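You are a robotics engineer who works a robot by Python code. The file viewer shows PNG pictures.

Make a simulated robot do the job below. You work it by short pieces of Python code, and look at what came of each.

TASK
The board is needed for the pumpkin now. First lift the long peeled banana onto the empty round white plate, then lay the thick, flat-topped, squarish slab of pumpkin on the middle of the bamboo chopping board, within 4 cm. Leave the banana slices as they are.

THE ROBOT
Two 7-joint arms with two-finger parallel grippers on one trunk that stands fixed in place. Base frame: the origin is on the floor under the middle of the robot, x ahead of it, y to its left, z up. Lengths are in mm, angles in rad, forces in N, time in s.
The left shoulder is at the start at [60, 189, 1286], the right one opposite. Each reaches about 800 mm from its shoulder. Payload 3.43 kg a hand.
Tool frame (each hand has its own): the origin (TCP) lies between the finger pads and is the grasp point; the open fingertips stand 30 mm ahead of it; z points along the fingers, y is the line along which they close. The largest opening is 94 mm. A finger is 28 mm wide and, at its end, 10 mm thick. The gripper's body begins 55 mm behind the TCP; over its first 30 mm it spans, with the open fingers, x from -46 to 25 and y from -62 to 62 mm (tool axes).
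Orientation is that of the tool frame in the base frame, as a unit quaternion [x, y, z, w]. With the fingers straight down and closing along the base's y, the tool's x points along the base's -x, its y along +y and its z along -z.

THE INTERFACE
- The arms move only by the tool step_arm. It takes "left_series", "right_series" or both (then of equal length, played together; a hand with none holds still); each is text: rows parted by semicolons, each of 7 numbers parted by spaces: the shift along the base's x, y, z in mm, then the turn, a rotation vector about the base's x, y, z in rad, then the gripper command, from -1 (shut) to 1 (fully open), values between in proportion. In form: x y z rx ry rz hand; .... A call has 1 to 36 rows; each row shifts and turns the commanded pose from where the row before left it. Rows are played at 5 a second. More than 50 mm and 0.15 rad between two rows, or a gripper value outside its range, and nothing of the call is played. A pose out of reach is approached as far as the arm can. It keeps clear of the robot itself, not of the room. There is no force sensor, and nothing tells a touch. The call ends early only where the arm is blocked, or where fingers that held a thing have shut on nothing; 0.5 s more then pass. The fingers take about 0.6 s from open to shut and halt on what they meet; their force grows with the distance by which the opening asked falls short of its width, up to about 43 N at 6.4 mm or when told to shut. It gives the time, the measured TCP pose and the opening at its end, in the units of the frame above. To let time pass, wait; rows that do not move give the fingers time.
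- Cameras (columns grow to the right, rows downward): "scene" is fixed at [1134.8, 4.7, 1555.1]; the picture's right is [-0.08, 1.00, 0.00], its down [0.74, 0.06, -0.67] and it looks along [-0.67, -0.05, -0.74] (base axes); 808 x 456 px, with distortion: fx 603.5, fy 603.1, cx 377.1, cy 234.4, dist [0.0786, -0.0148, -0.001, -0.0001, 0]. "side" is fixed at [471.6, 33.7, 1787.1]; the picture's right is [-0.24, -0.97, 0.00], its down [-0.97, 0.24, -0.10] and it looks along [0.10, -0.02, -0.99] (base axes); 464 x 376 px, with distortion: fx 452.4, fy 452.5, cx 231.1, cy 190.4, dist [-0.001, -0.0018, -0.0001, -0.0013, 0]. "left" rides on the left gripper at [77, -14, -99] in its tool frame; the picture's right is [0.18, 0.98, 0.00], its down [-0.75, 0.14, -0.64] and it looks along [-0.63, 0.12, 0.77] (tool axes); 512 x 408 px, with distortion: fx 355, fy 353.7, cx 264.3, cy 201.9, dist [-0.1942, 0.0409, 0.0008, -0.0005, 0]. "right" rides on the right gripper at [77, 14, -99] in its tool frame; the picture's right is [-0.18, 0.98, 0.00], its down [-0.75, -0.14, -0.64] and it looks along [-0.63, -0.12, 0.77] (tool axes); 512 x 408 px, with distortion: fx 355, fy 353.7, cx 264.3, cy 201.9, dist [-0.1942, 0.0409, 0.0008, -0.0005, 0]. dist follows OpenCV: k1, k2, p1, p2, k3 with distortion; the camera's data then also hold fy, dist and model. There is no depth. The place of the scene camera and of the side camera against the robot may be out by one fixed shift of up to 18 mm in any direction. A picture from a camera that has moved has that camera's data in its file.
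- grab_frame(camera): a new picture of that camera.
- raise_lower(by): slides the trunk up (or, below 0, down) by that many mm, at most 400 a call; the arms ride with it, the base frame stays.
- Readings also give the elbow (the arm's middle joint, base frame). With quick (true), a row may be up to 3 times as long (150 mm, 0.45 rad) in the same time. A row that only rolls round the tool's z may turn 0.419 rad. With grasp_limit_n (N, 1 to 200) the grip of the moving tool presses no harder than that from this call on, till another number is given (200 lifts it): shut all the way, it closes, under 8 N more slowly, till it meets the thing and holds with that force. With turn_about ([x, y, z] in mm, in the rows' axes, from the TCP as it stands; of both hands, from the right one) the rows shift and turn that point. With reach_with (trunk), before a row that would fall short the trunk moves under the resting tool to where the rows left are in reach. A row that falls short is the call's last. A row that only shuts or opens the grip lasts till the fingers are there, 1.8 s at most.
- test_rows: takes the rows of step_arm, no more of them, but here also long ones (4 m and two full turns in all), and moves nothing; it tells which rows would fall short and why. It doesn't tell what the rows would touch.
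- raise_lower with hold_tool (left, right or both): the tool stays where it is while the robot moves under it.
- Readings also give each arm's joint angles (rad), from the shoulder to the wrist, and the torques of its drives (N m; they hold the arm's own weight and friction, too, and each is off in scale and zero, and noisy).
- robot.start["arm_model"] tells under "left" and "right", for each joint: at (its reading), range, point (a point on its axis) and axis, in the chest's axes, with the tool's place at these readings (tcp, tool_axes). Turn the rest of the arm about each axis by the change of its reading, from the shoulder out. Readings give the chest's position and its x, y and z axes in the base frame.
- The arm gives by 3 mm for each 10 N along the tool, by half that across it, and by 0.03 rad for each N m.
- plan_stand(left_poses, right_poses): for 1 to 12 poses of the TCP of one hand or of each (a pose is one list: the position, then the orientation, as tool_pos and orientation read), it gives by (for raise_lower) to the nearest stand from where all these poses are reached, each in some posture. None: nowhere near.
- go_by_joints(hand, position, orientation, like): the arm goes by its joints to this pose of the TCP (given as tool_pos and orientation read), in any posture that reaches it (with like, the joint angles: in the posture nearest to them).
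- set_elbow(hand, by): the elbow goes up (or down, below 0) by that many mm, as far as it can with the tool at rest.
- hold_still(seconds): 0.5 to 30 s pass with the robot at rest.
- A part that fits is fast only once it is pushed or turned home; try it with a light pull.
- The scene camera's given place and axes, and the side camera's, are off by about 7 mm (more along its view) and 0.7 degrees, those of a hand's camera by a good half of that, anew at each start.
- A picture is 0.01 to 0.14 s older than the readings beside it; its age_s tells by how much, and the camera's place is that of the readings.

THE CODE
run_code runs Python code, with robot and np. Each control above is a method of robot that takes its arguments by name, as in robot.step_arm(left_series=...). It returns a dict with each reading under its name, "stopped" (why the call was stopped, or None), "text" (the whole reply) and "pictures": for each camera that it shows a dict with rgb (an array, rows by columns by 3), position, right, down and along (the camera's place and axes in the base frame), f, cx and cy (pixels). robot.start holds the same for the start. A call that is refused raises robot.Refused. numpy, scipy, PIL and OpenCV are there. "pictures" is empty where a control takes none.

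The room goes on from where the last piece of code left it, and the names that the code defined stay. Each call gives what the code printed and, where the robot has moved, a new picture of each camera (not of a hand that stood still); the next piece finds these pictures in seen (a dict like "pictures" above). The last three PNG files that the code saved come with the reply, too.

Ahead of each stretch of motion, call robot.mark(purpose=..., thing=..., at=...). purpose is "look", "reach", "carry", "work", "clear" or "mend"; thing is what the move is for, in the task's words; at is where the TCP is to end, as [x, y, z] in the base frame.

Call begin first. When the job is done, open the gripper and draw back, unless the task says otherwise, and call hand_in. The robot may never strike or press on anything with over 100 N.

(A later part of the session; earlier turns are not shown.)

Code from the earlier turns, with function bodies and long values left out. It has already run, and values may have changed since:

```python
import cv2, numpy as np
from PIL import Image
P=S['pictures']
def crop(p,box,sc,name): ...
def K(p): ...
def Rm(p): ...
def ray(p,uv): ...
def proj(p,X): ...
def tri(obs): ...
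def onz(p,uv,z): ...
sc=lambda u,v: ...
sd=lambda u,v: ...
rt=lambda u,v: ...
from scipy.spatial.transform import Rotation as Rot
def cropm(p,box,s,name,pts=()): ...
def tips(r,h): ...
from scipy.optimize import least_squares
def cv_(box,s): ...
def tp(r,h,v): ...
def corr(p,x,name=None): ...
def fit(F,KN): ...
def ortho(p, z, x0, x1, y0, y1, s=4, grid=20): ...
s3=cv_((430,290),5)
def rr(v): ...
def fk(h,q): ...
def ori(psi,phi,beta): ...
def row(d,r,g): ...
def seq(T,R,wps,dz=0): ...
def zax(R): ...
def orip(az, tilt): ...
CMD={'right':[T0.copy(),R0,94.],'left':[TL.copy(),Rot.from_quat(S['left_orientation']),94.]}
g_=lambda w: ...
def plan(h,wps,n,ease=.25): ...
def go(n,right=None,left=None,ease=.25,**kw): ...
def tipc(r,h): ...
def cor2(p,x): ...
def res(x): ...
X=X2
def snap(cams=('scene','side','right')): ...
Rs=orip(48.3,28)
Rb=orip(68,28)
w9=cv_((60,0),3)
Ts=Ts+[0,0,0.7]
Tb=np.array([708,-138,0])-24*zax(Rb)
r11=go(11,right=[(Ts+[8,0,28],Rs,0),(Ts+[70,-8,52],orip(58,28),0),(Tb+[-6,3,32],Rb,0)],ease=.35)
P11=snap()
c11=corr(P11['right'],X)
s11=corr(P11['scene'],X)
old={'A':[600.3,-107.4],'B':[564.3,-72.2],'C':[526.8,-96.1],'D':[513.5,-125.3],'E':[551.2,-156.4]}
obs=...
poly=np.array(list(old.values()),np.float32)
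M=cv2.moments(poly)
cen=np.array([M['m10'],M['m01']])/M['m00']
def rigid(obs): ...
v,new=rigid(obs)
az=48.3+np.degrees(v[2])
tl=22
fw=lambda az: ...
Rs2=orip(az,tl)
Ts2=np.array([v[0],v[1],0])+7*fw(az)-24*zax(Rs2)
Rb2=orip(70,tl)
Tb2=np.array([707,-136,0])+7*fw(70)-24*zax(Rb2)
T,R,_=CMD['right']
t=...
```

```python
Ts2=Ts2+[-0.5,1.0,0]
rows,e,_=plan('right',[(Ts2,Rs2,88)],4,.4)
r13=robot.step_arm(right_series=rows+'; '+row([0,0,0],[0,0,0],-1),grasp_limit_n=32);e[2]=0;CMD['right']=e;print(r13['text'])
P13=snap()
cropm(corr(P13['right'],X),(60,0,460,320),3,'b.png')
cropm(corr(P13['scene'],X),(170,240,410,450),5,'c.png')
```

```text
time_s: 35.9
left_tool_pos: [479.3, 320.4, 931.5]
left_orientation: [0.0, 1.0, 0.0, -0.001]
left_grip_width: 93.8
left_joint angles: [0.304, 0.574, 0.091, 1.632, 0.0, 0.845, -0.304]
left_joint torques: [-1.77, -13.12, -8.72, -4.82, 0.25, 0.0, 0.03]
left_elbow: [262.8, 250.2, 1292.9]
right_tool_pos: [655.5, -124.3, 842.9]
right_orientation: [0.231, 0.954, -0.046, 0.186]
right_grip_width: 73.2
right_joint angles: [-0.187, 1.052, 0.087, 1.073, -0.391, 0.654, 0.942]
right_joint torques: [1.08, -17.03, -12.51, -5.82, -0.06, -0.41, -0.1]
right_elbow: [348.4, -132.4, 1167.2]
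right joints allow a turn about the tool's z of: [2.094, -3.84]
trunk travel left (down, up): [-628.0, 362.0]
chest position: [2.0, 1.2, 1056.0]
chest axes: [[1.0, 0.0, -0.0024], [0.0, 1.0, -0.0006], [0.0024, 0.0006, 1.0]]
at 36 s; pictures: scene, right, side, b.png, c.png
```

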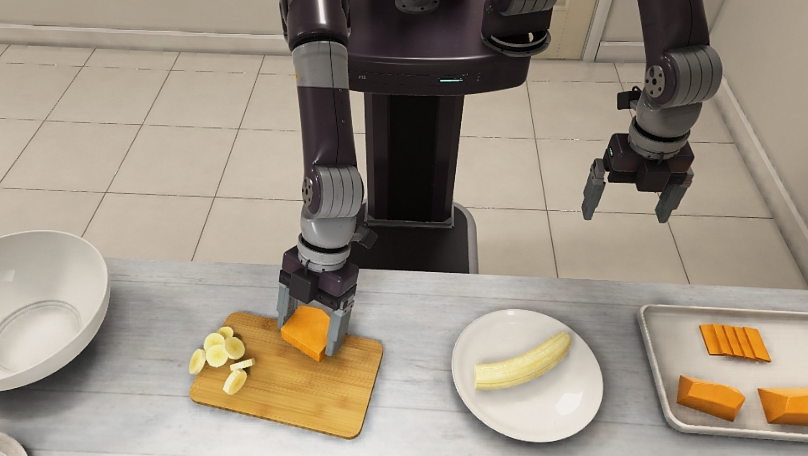

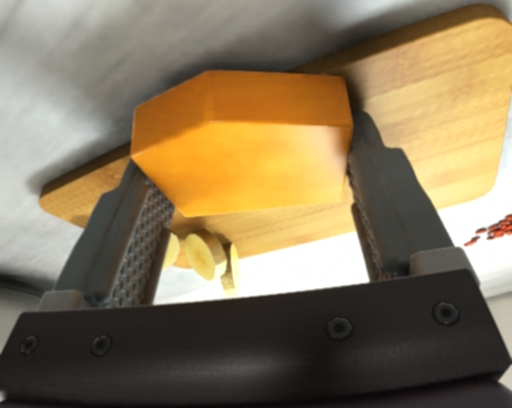

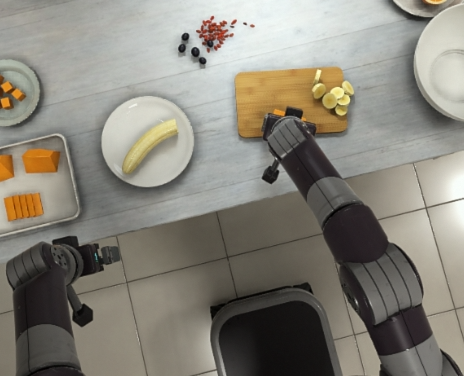

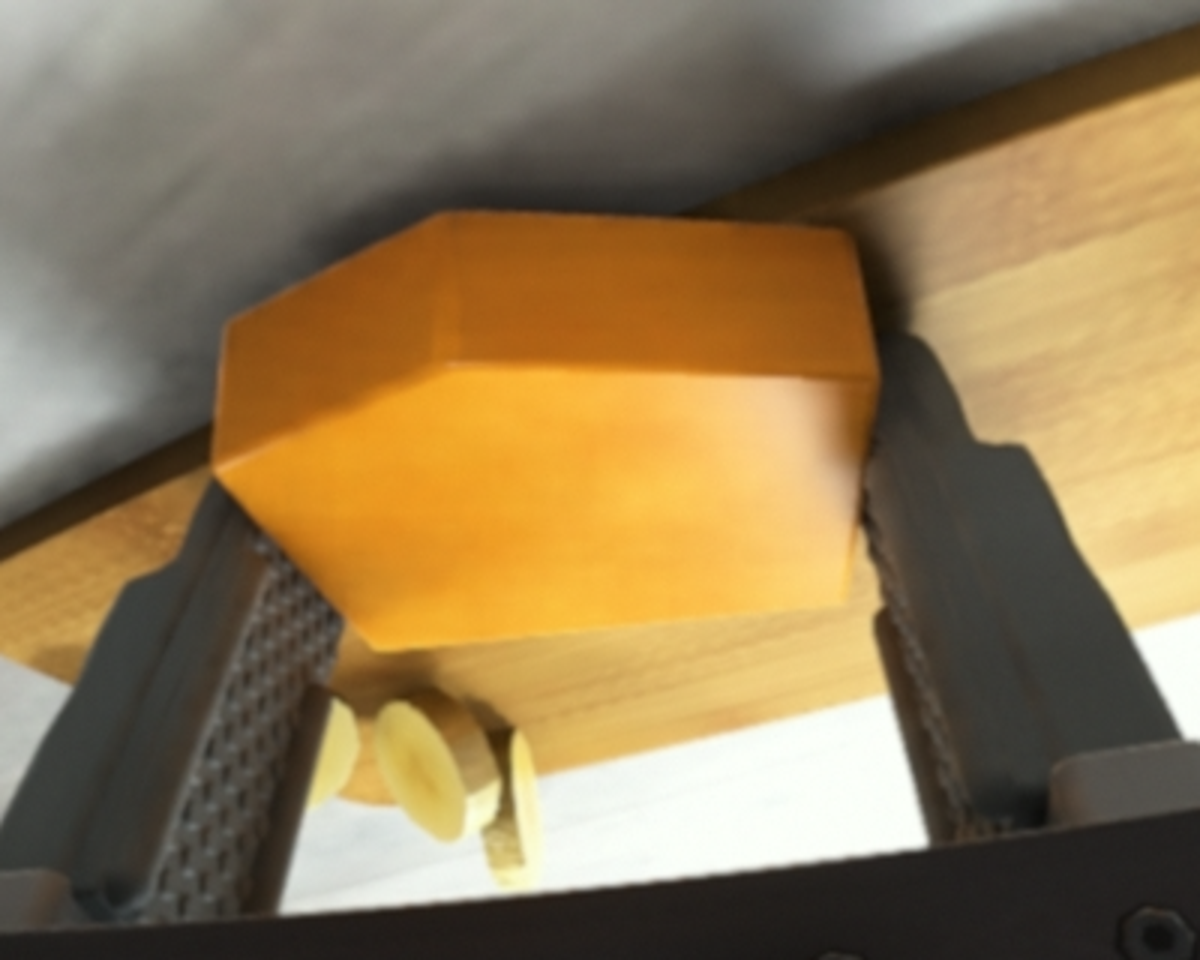

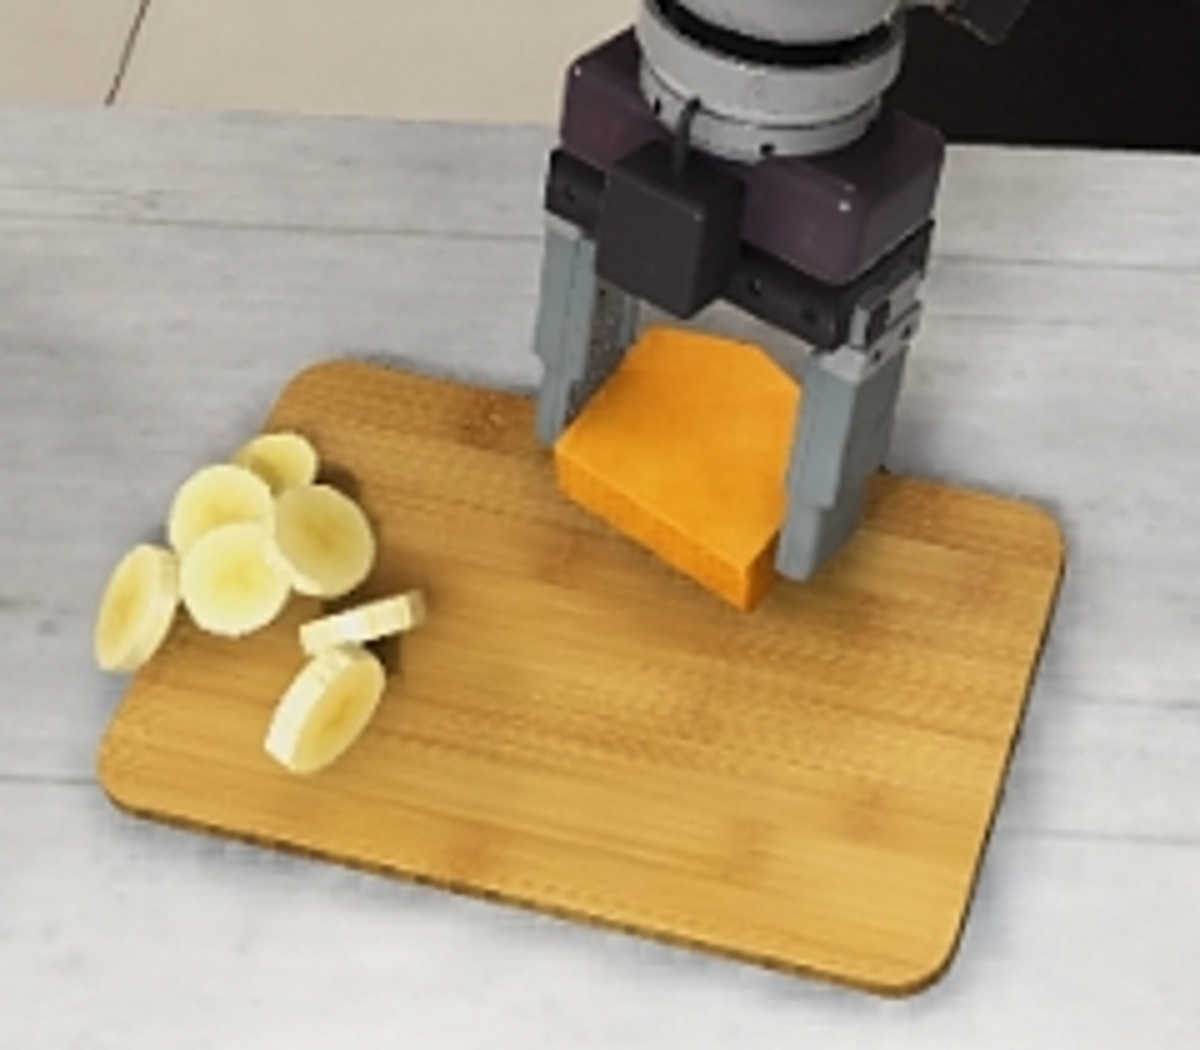

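```python
Tb2=np.array([707,-133,0])+7*fw(70)-24*zax(Rb2);Tb2[2]=Ts2[2]+0.3
robot.mark(purpose='carry',thing='slab of pumpkin',at=[float(a) for a in Tb2.round()])
r14=go(8,right=[(Ts2+[7,-1,12],orip(az+1,tl),0),(Tb2+[-8,1,12],orip(69,tl),0),(Tb2,Rb2,0)],ease=.35)
P14=snap()
cropm(corr(P14['right'],X),(60,0,460,320),3,'b.png')
cropm(corr(P14['scene'],X),(170,240,410,450),5,'c.png',[[711.5,-151.7,831]])
```

```text
time_s: 38.0
left_tool_pos: [479.3, 320.4, 931.5]
left_orientation: [0.0, 1.0, 0.0, -0.001]
left_grip_width: 93.8
left_joint angles: [0.304, 0.572, 0.093, 1.632, 0.0, 0.843, -0.304]
left_joint torques: [-2.14, -12.63, -8.88, -4.77, 0.28, 0.01, 0.04]
left_elbow: [262.8, 250.2, 1292.9]
right_tool_pos: [706.5, -133.4, 844.5]
right_orientation: [0.173, 0.966, -0.032, 0.191]
right_grip_width: 73.2
right_joint angles: [-0.141, 1.302, -0.052, 0.744, -0.244, 0.812, 0.635]
right_joint torques: [1.36, -18.76, -13.92, -6.96, 0.04, -0.56, -0.18]
right_elbow: [369.7, -142.8, 1115.5]
right joints allow a turn about the tool's z of: [2.269, -3.491]
trunk travel left (down, up): [-628.0, 362.0]
chest position: [2.3, 1.2, 1056.0]
chest axes: [[1.0, 0.0, -0.0026], [0.0, 1.0, -0.0006], [0.0026, 0.0006, 1.0]]
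at 38 s; pictures: scene, right, side, b.png, c.png
```

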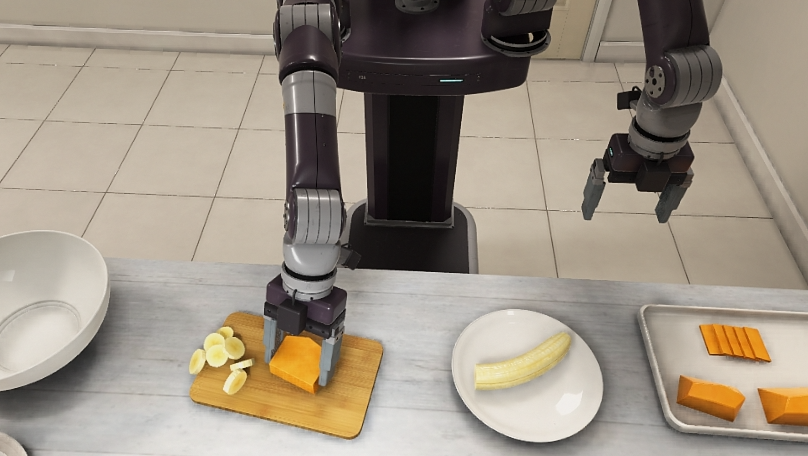

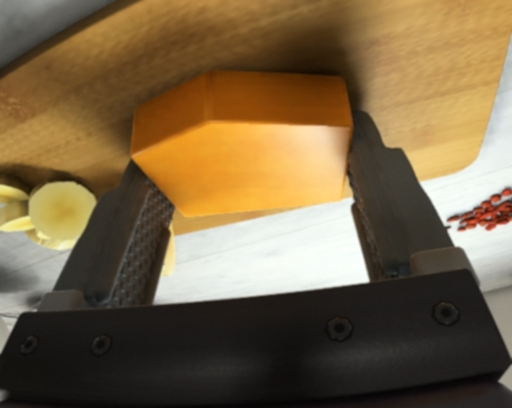

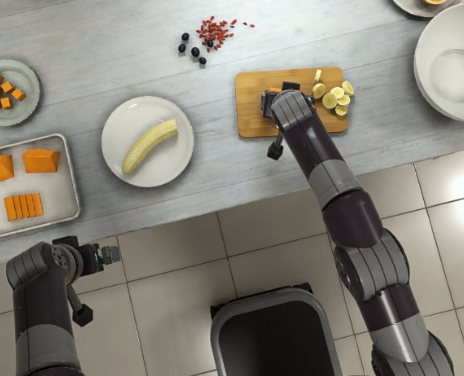

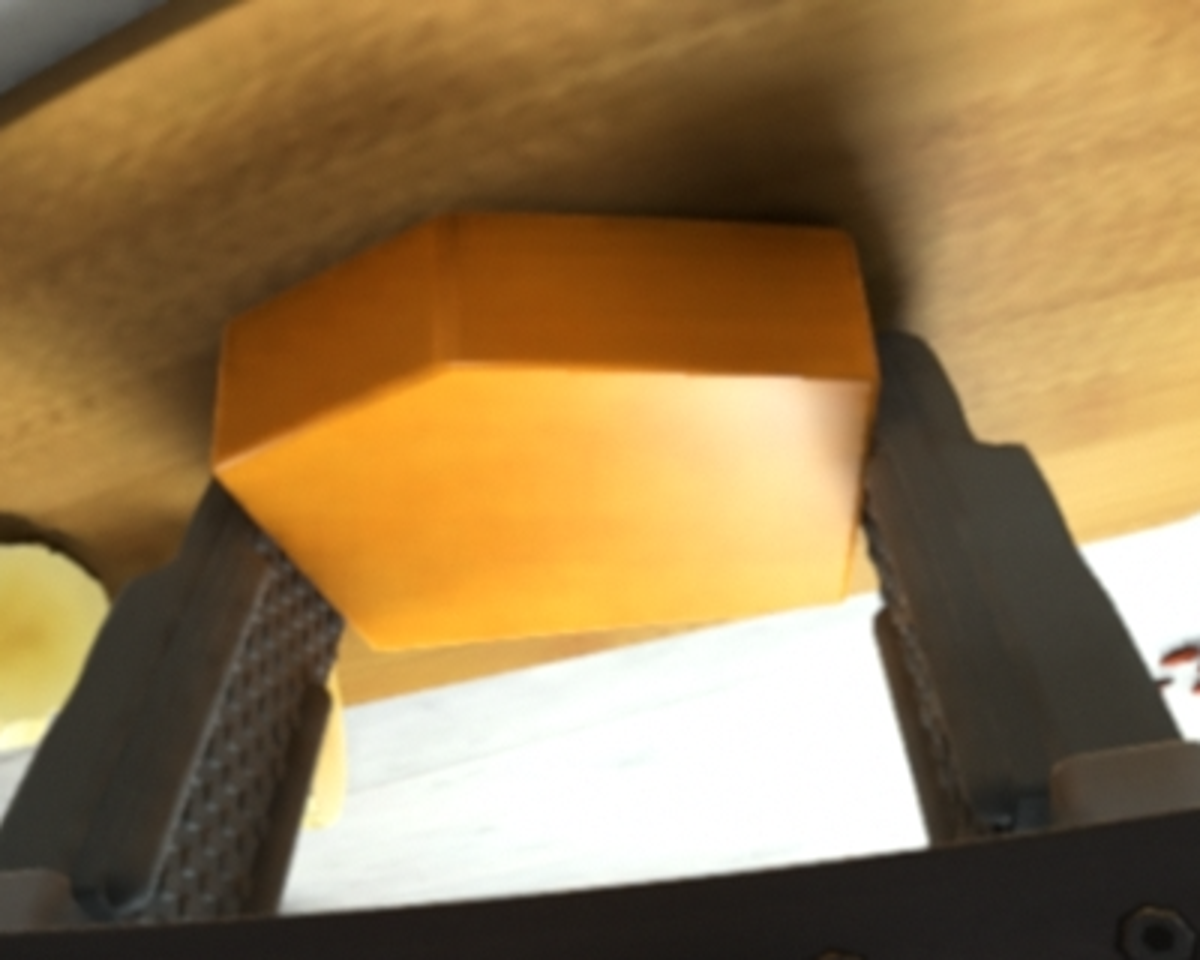

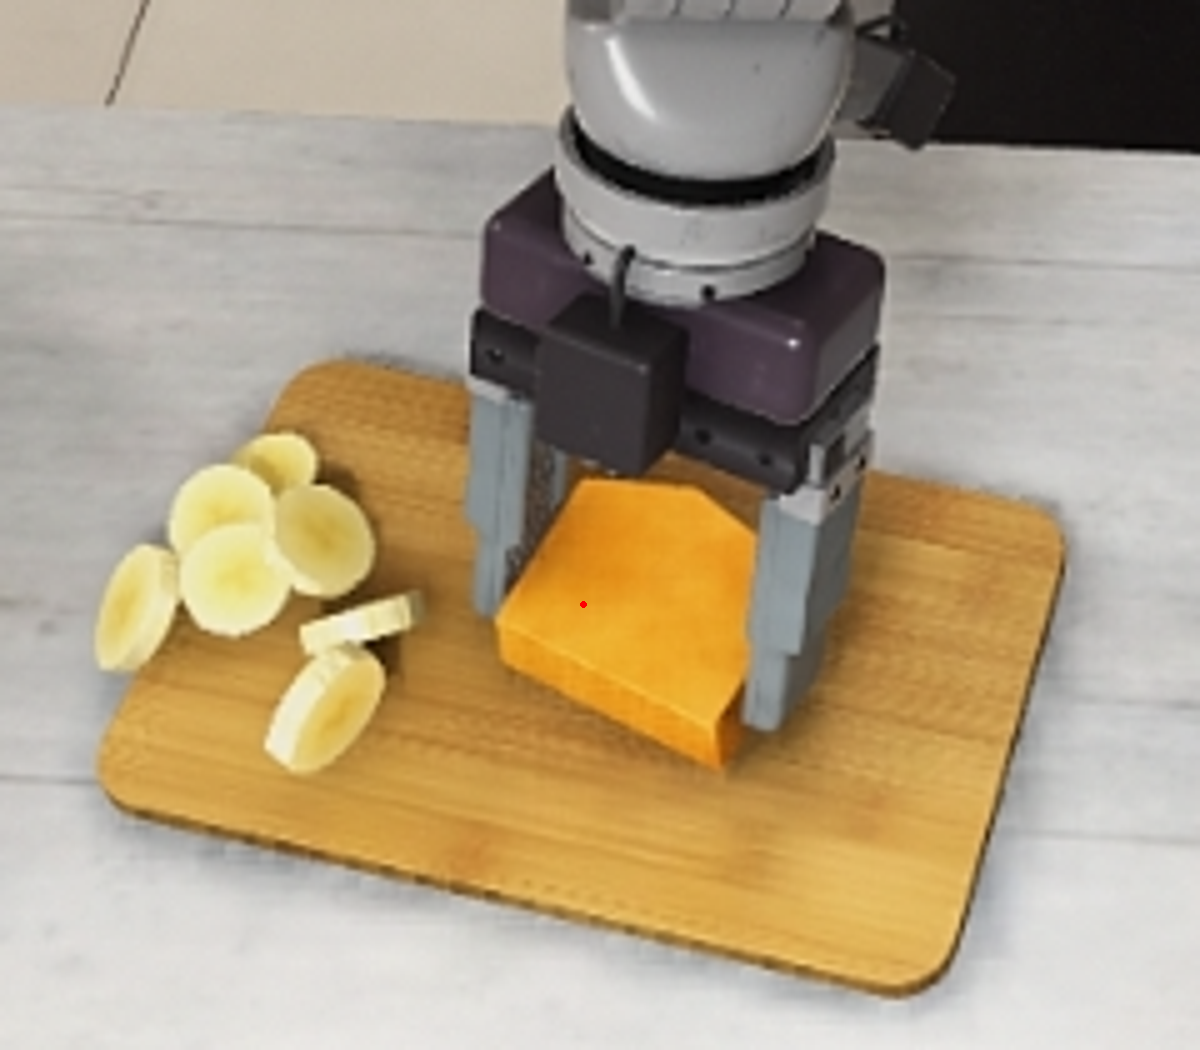

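```python
T=CMD['right'][0].copy();Te=np.array([600,-140,950.])
CMD['right'][2]=84
rows,e,_=plan('right',[(T+[-10,3,38],Rb2,85),(Te,Rb2,94)],8,.35)
rows=row([0,0,0],[0,0,0],g_(84))+'; '+rows
t=robot.test_rows(right_series=rows)['text'];print(t)
if t.startswith('every'):
    robot.mark(purpose='clear',thing='slab of pumpkin',at=[float(a) for a in Te])
    r15=robot.step_arm(right_series=rows);CMD['right']=e;print(r15['text'])
    P15=snap()
    cropm(corr(P15['scene'],X),(170,240,410,450),5,'c.png',[[711.5,-151.7,831]])
    Image.fromarray(np.vstack([P['scene']['rgb'],P15['scene']['rgb']])).save('a.png')
```

```text
every row is in reach
time_s: 40.4
left_tool_pos: [479.4, 320.3, 931.4]
left_orientation: [0.0, 1.0, 0.0, -0.001]
left_grip_width: 93.8
left_joint angles: [0.304, 0.576, 0.091, 1.63, 0.0, 0.845, -0.304]
left_joint torques: [-1.69, -13.06, -8.4, -5.06, 0.2, -0.09, 0.04]
left_elbow: [261.9, 251.3, 1294.6]
right_tool_pos: [600.5, -139.7, 951.6]
right_orientation: [0.172, 0.966, -0.033, 0.189]
right_grip_width: 94.2
right_joint angles: [-0.159, 0.642, 0.134, 1.417, -0.316, 0.627, 0.737]
right_joint torques: [1.8, -13.43, -11.56, -5.69, 0.11, -0.52, -0.17]
right_elbow: [287.5, -152.0, 1270.7]
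right joints allow a turn about the tool's z of: [2.269, -3.665]
trunk travel left (down, up): [-628.0, 362.0]
chest position: [1.8, 1.1, 1056.0]
chest axes: [[1.0, 0.0, -0.0021], [0.0, 1.0, -0.0006], [0.0021, 0.0006, 1.0]]
at 40 s; pictures: scene, right, side, c.png, a.png
```

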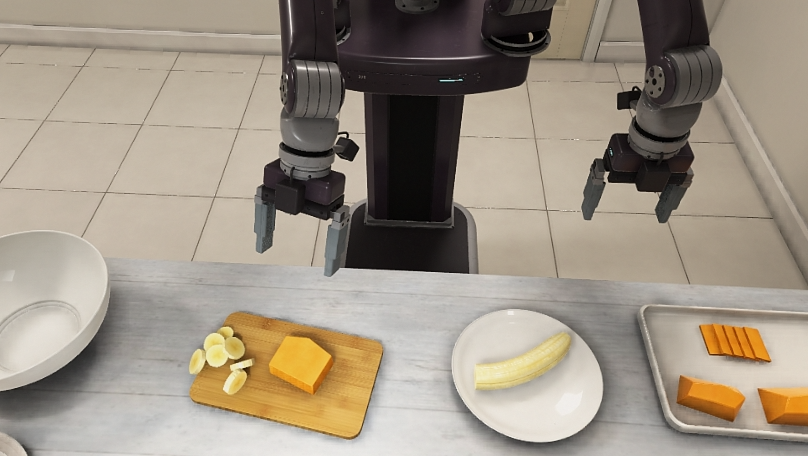

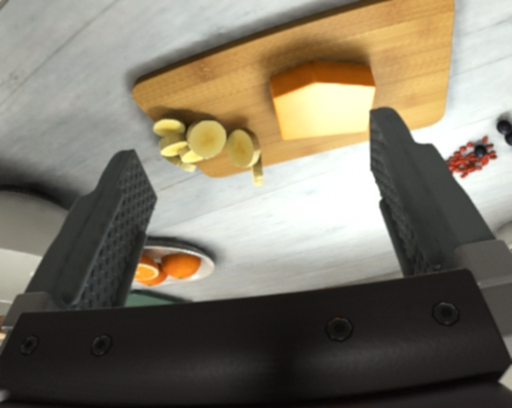

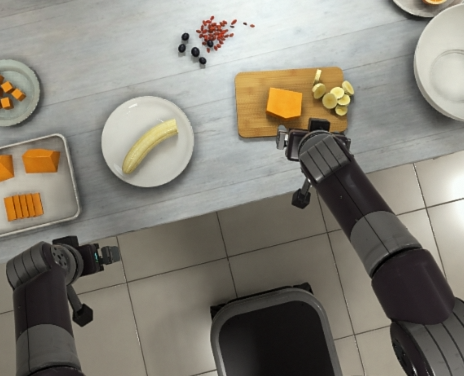

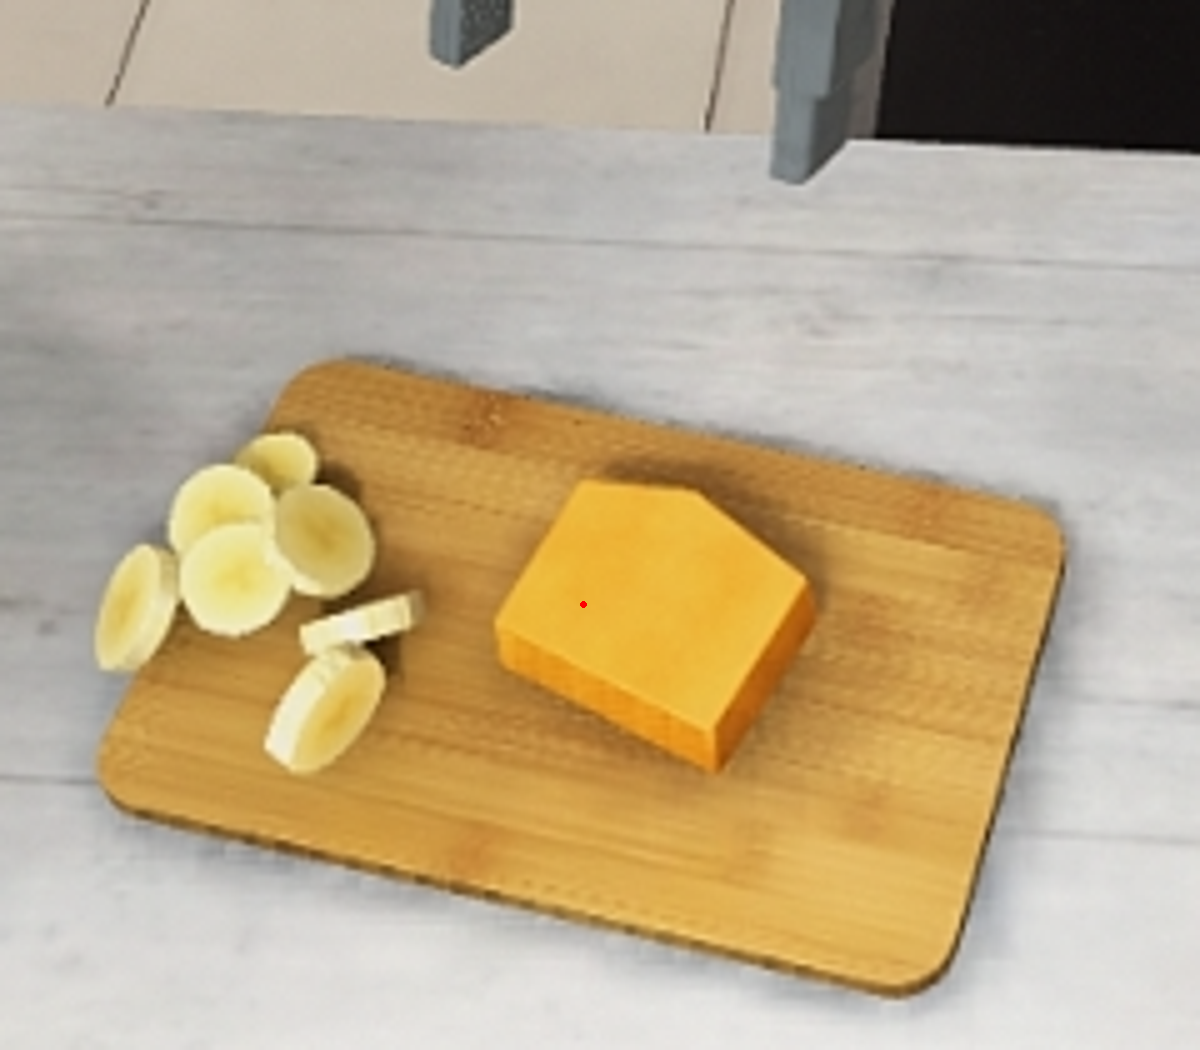

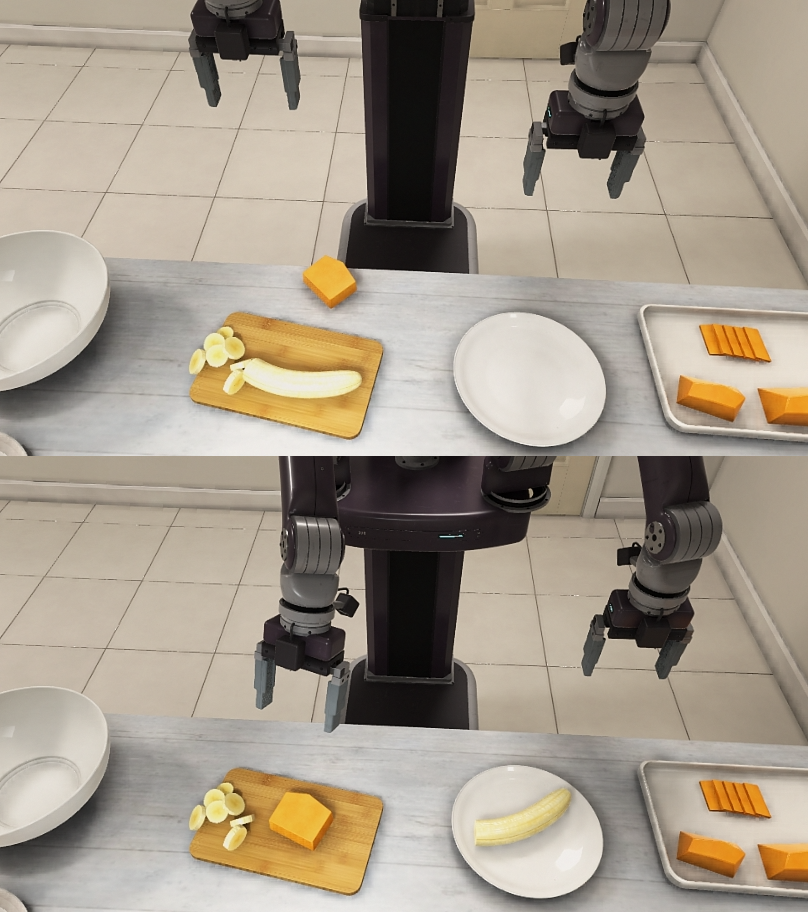

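```python
s15=corr(P15['scene'],X)
rigid([(k,onz(s15,sc(*a),831)) for k,a in {'A':(713,730),'B':(808,578),'C':(697,490),'D':(582,480),'E':(494,622)}.items()])
print('plate shift',onz(s15,cv_((430,260),5)(624,819),810)-onz(s15,s3(638,688),810))
```

```text
centre [ 706.4 -133. ] turn 21.1 [-0.1 -0.1  0.4  0.5  0.1 -0.8 -0.4  0.   0.   0.4] off middle 19.3
plate shift [-4.8 -2.8  0. ]
at 40 s; pictures: none, as the robot has not moved
```

Request:
hand_in()

```text
Handed in.
```

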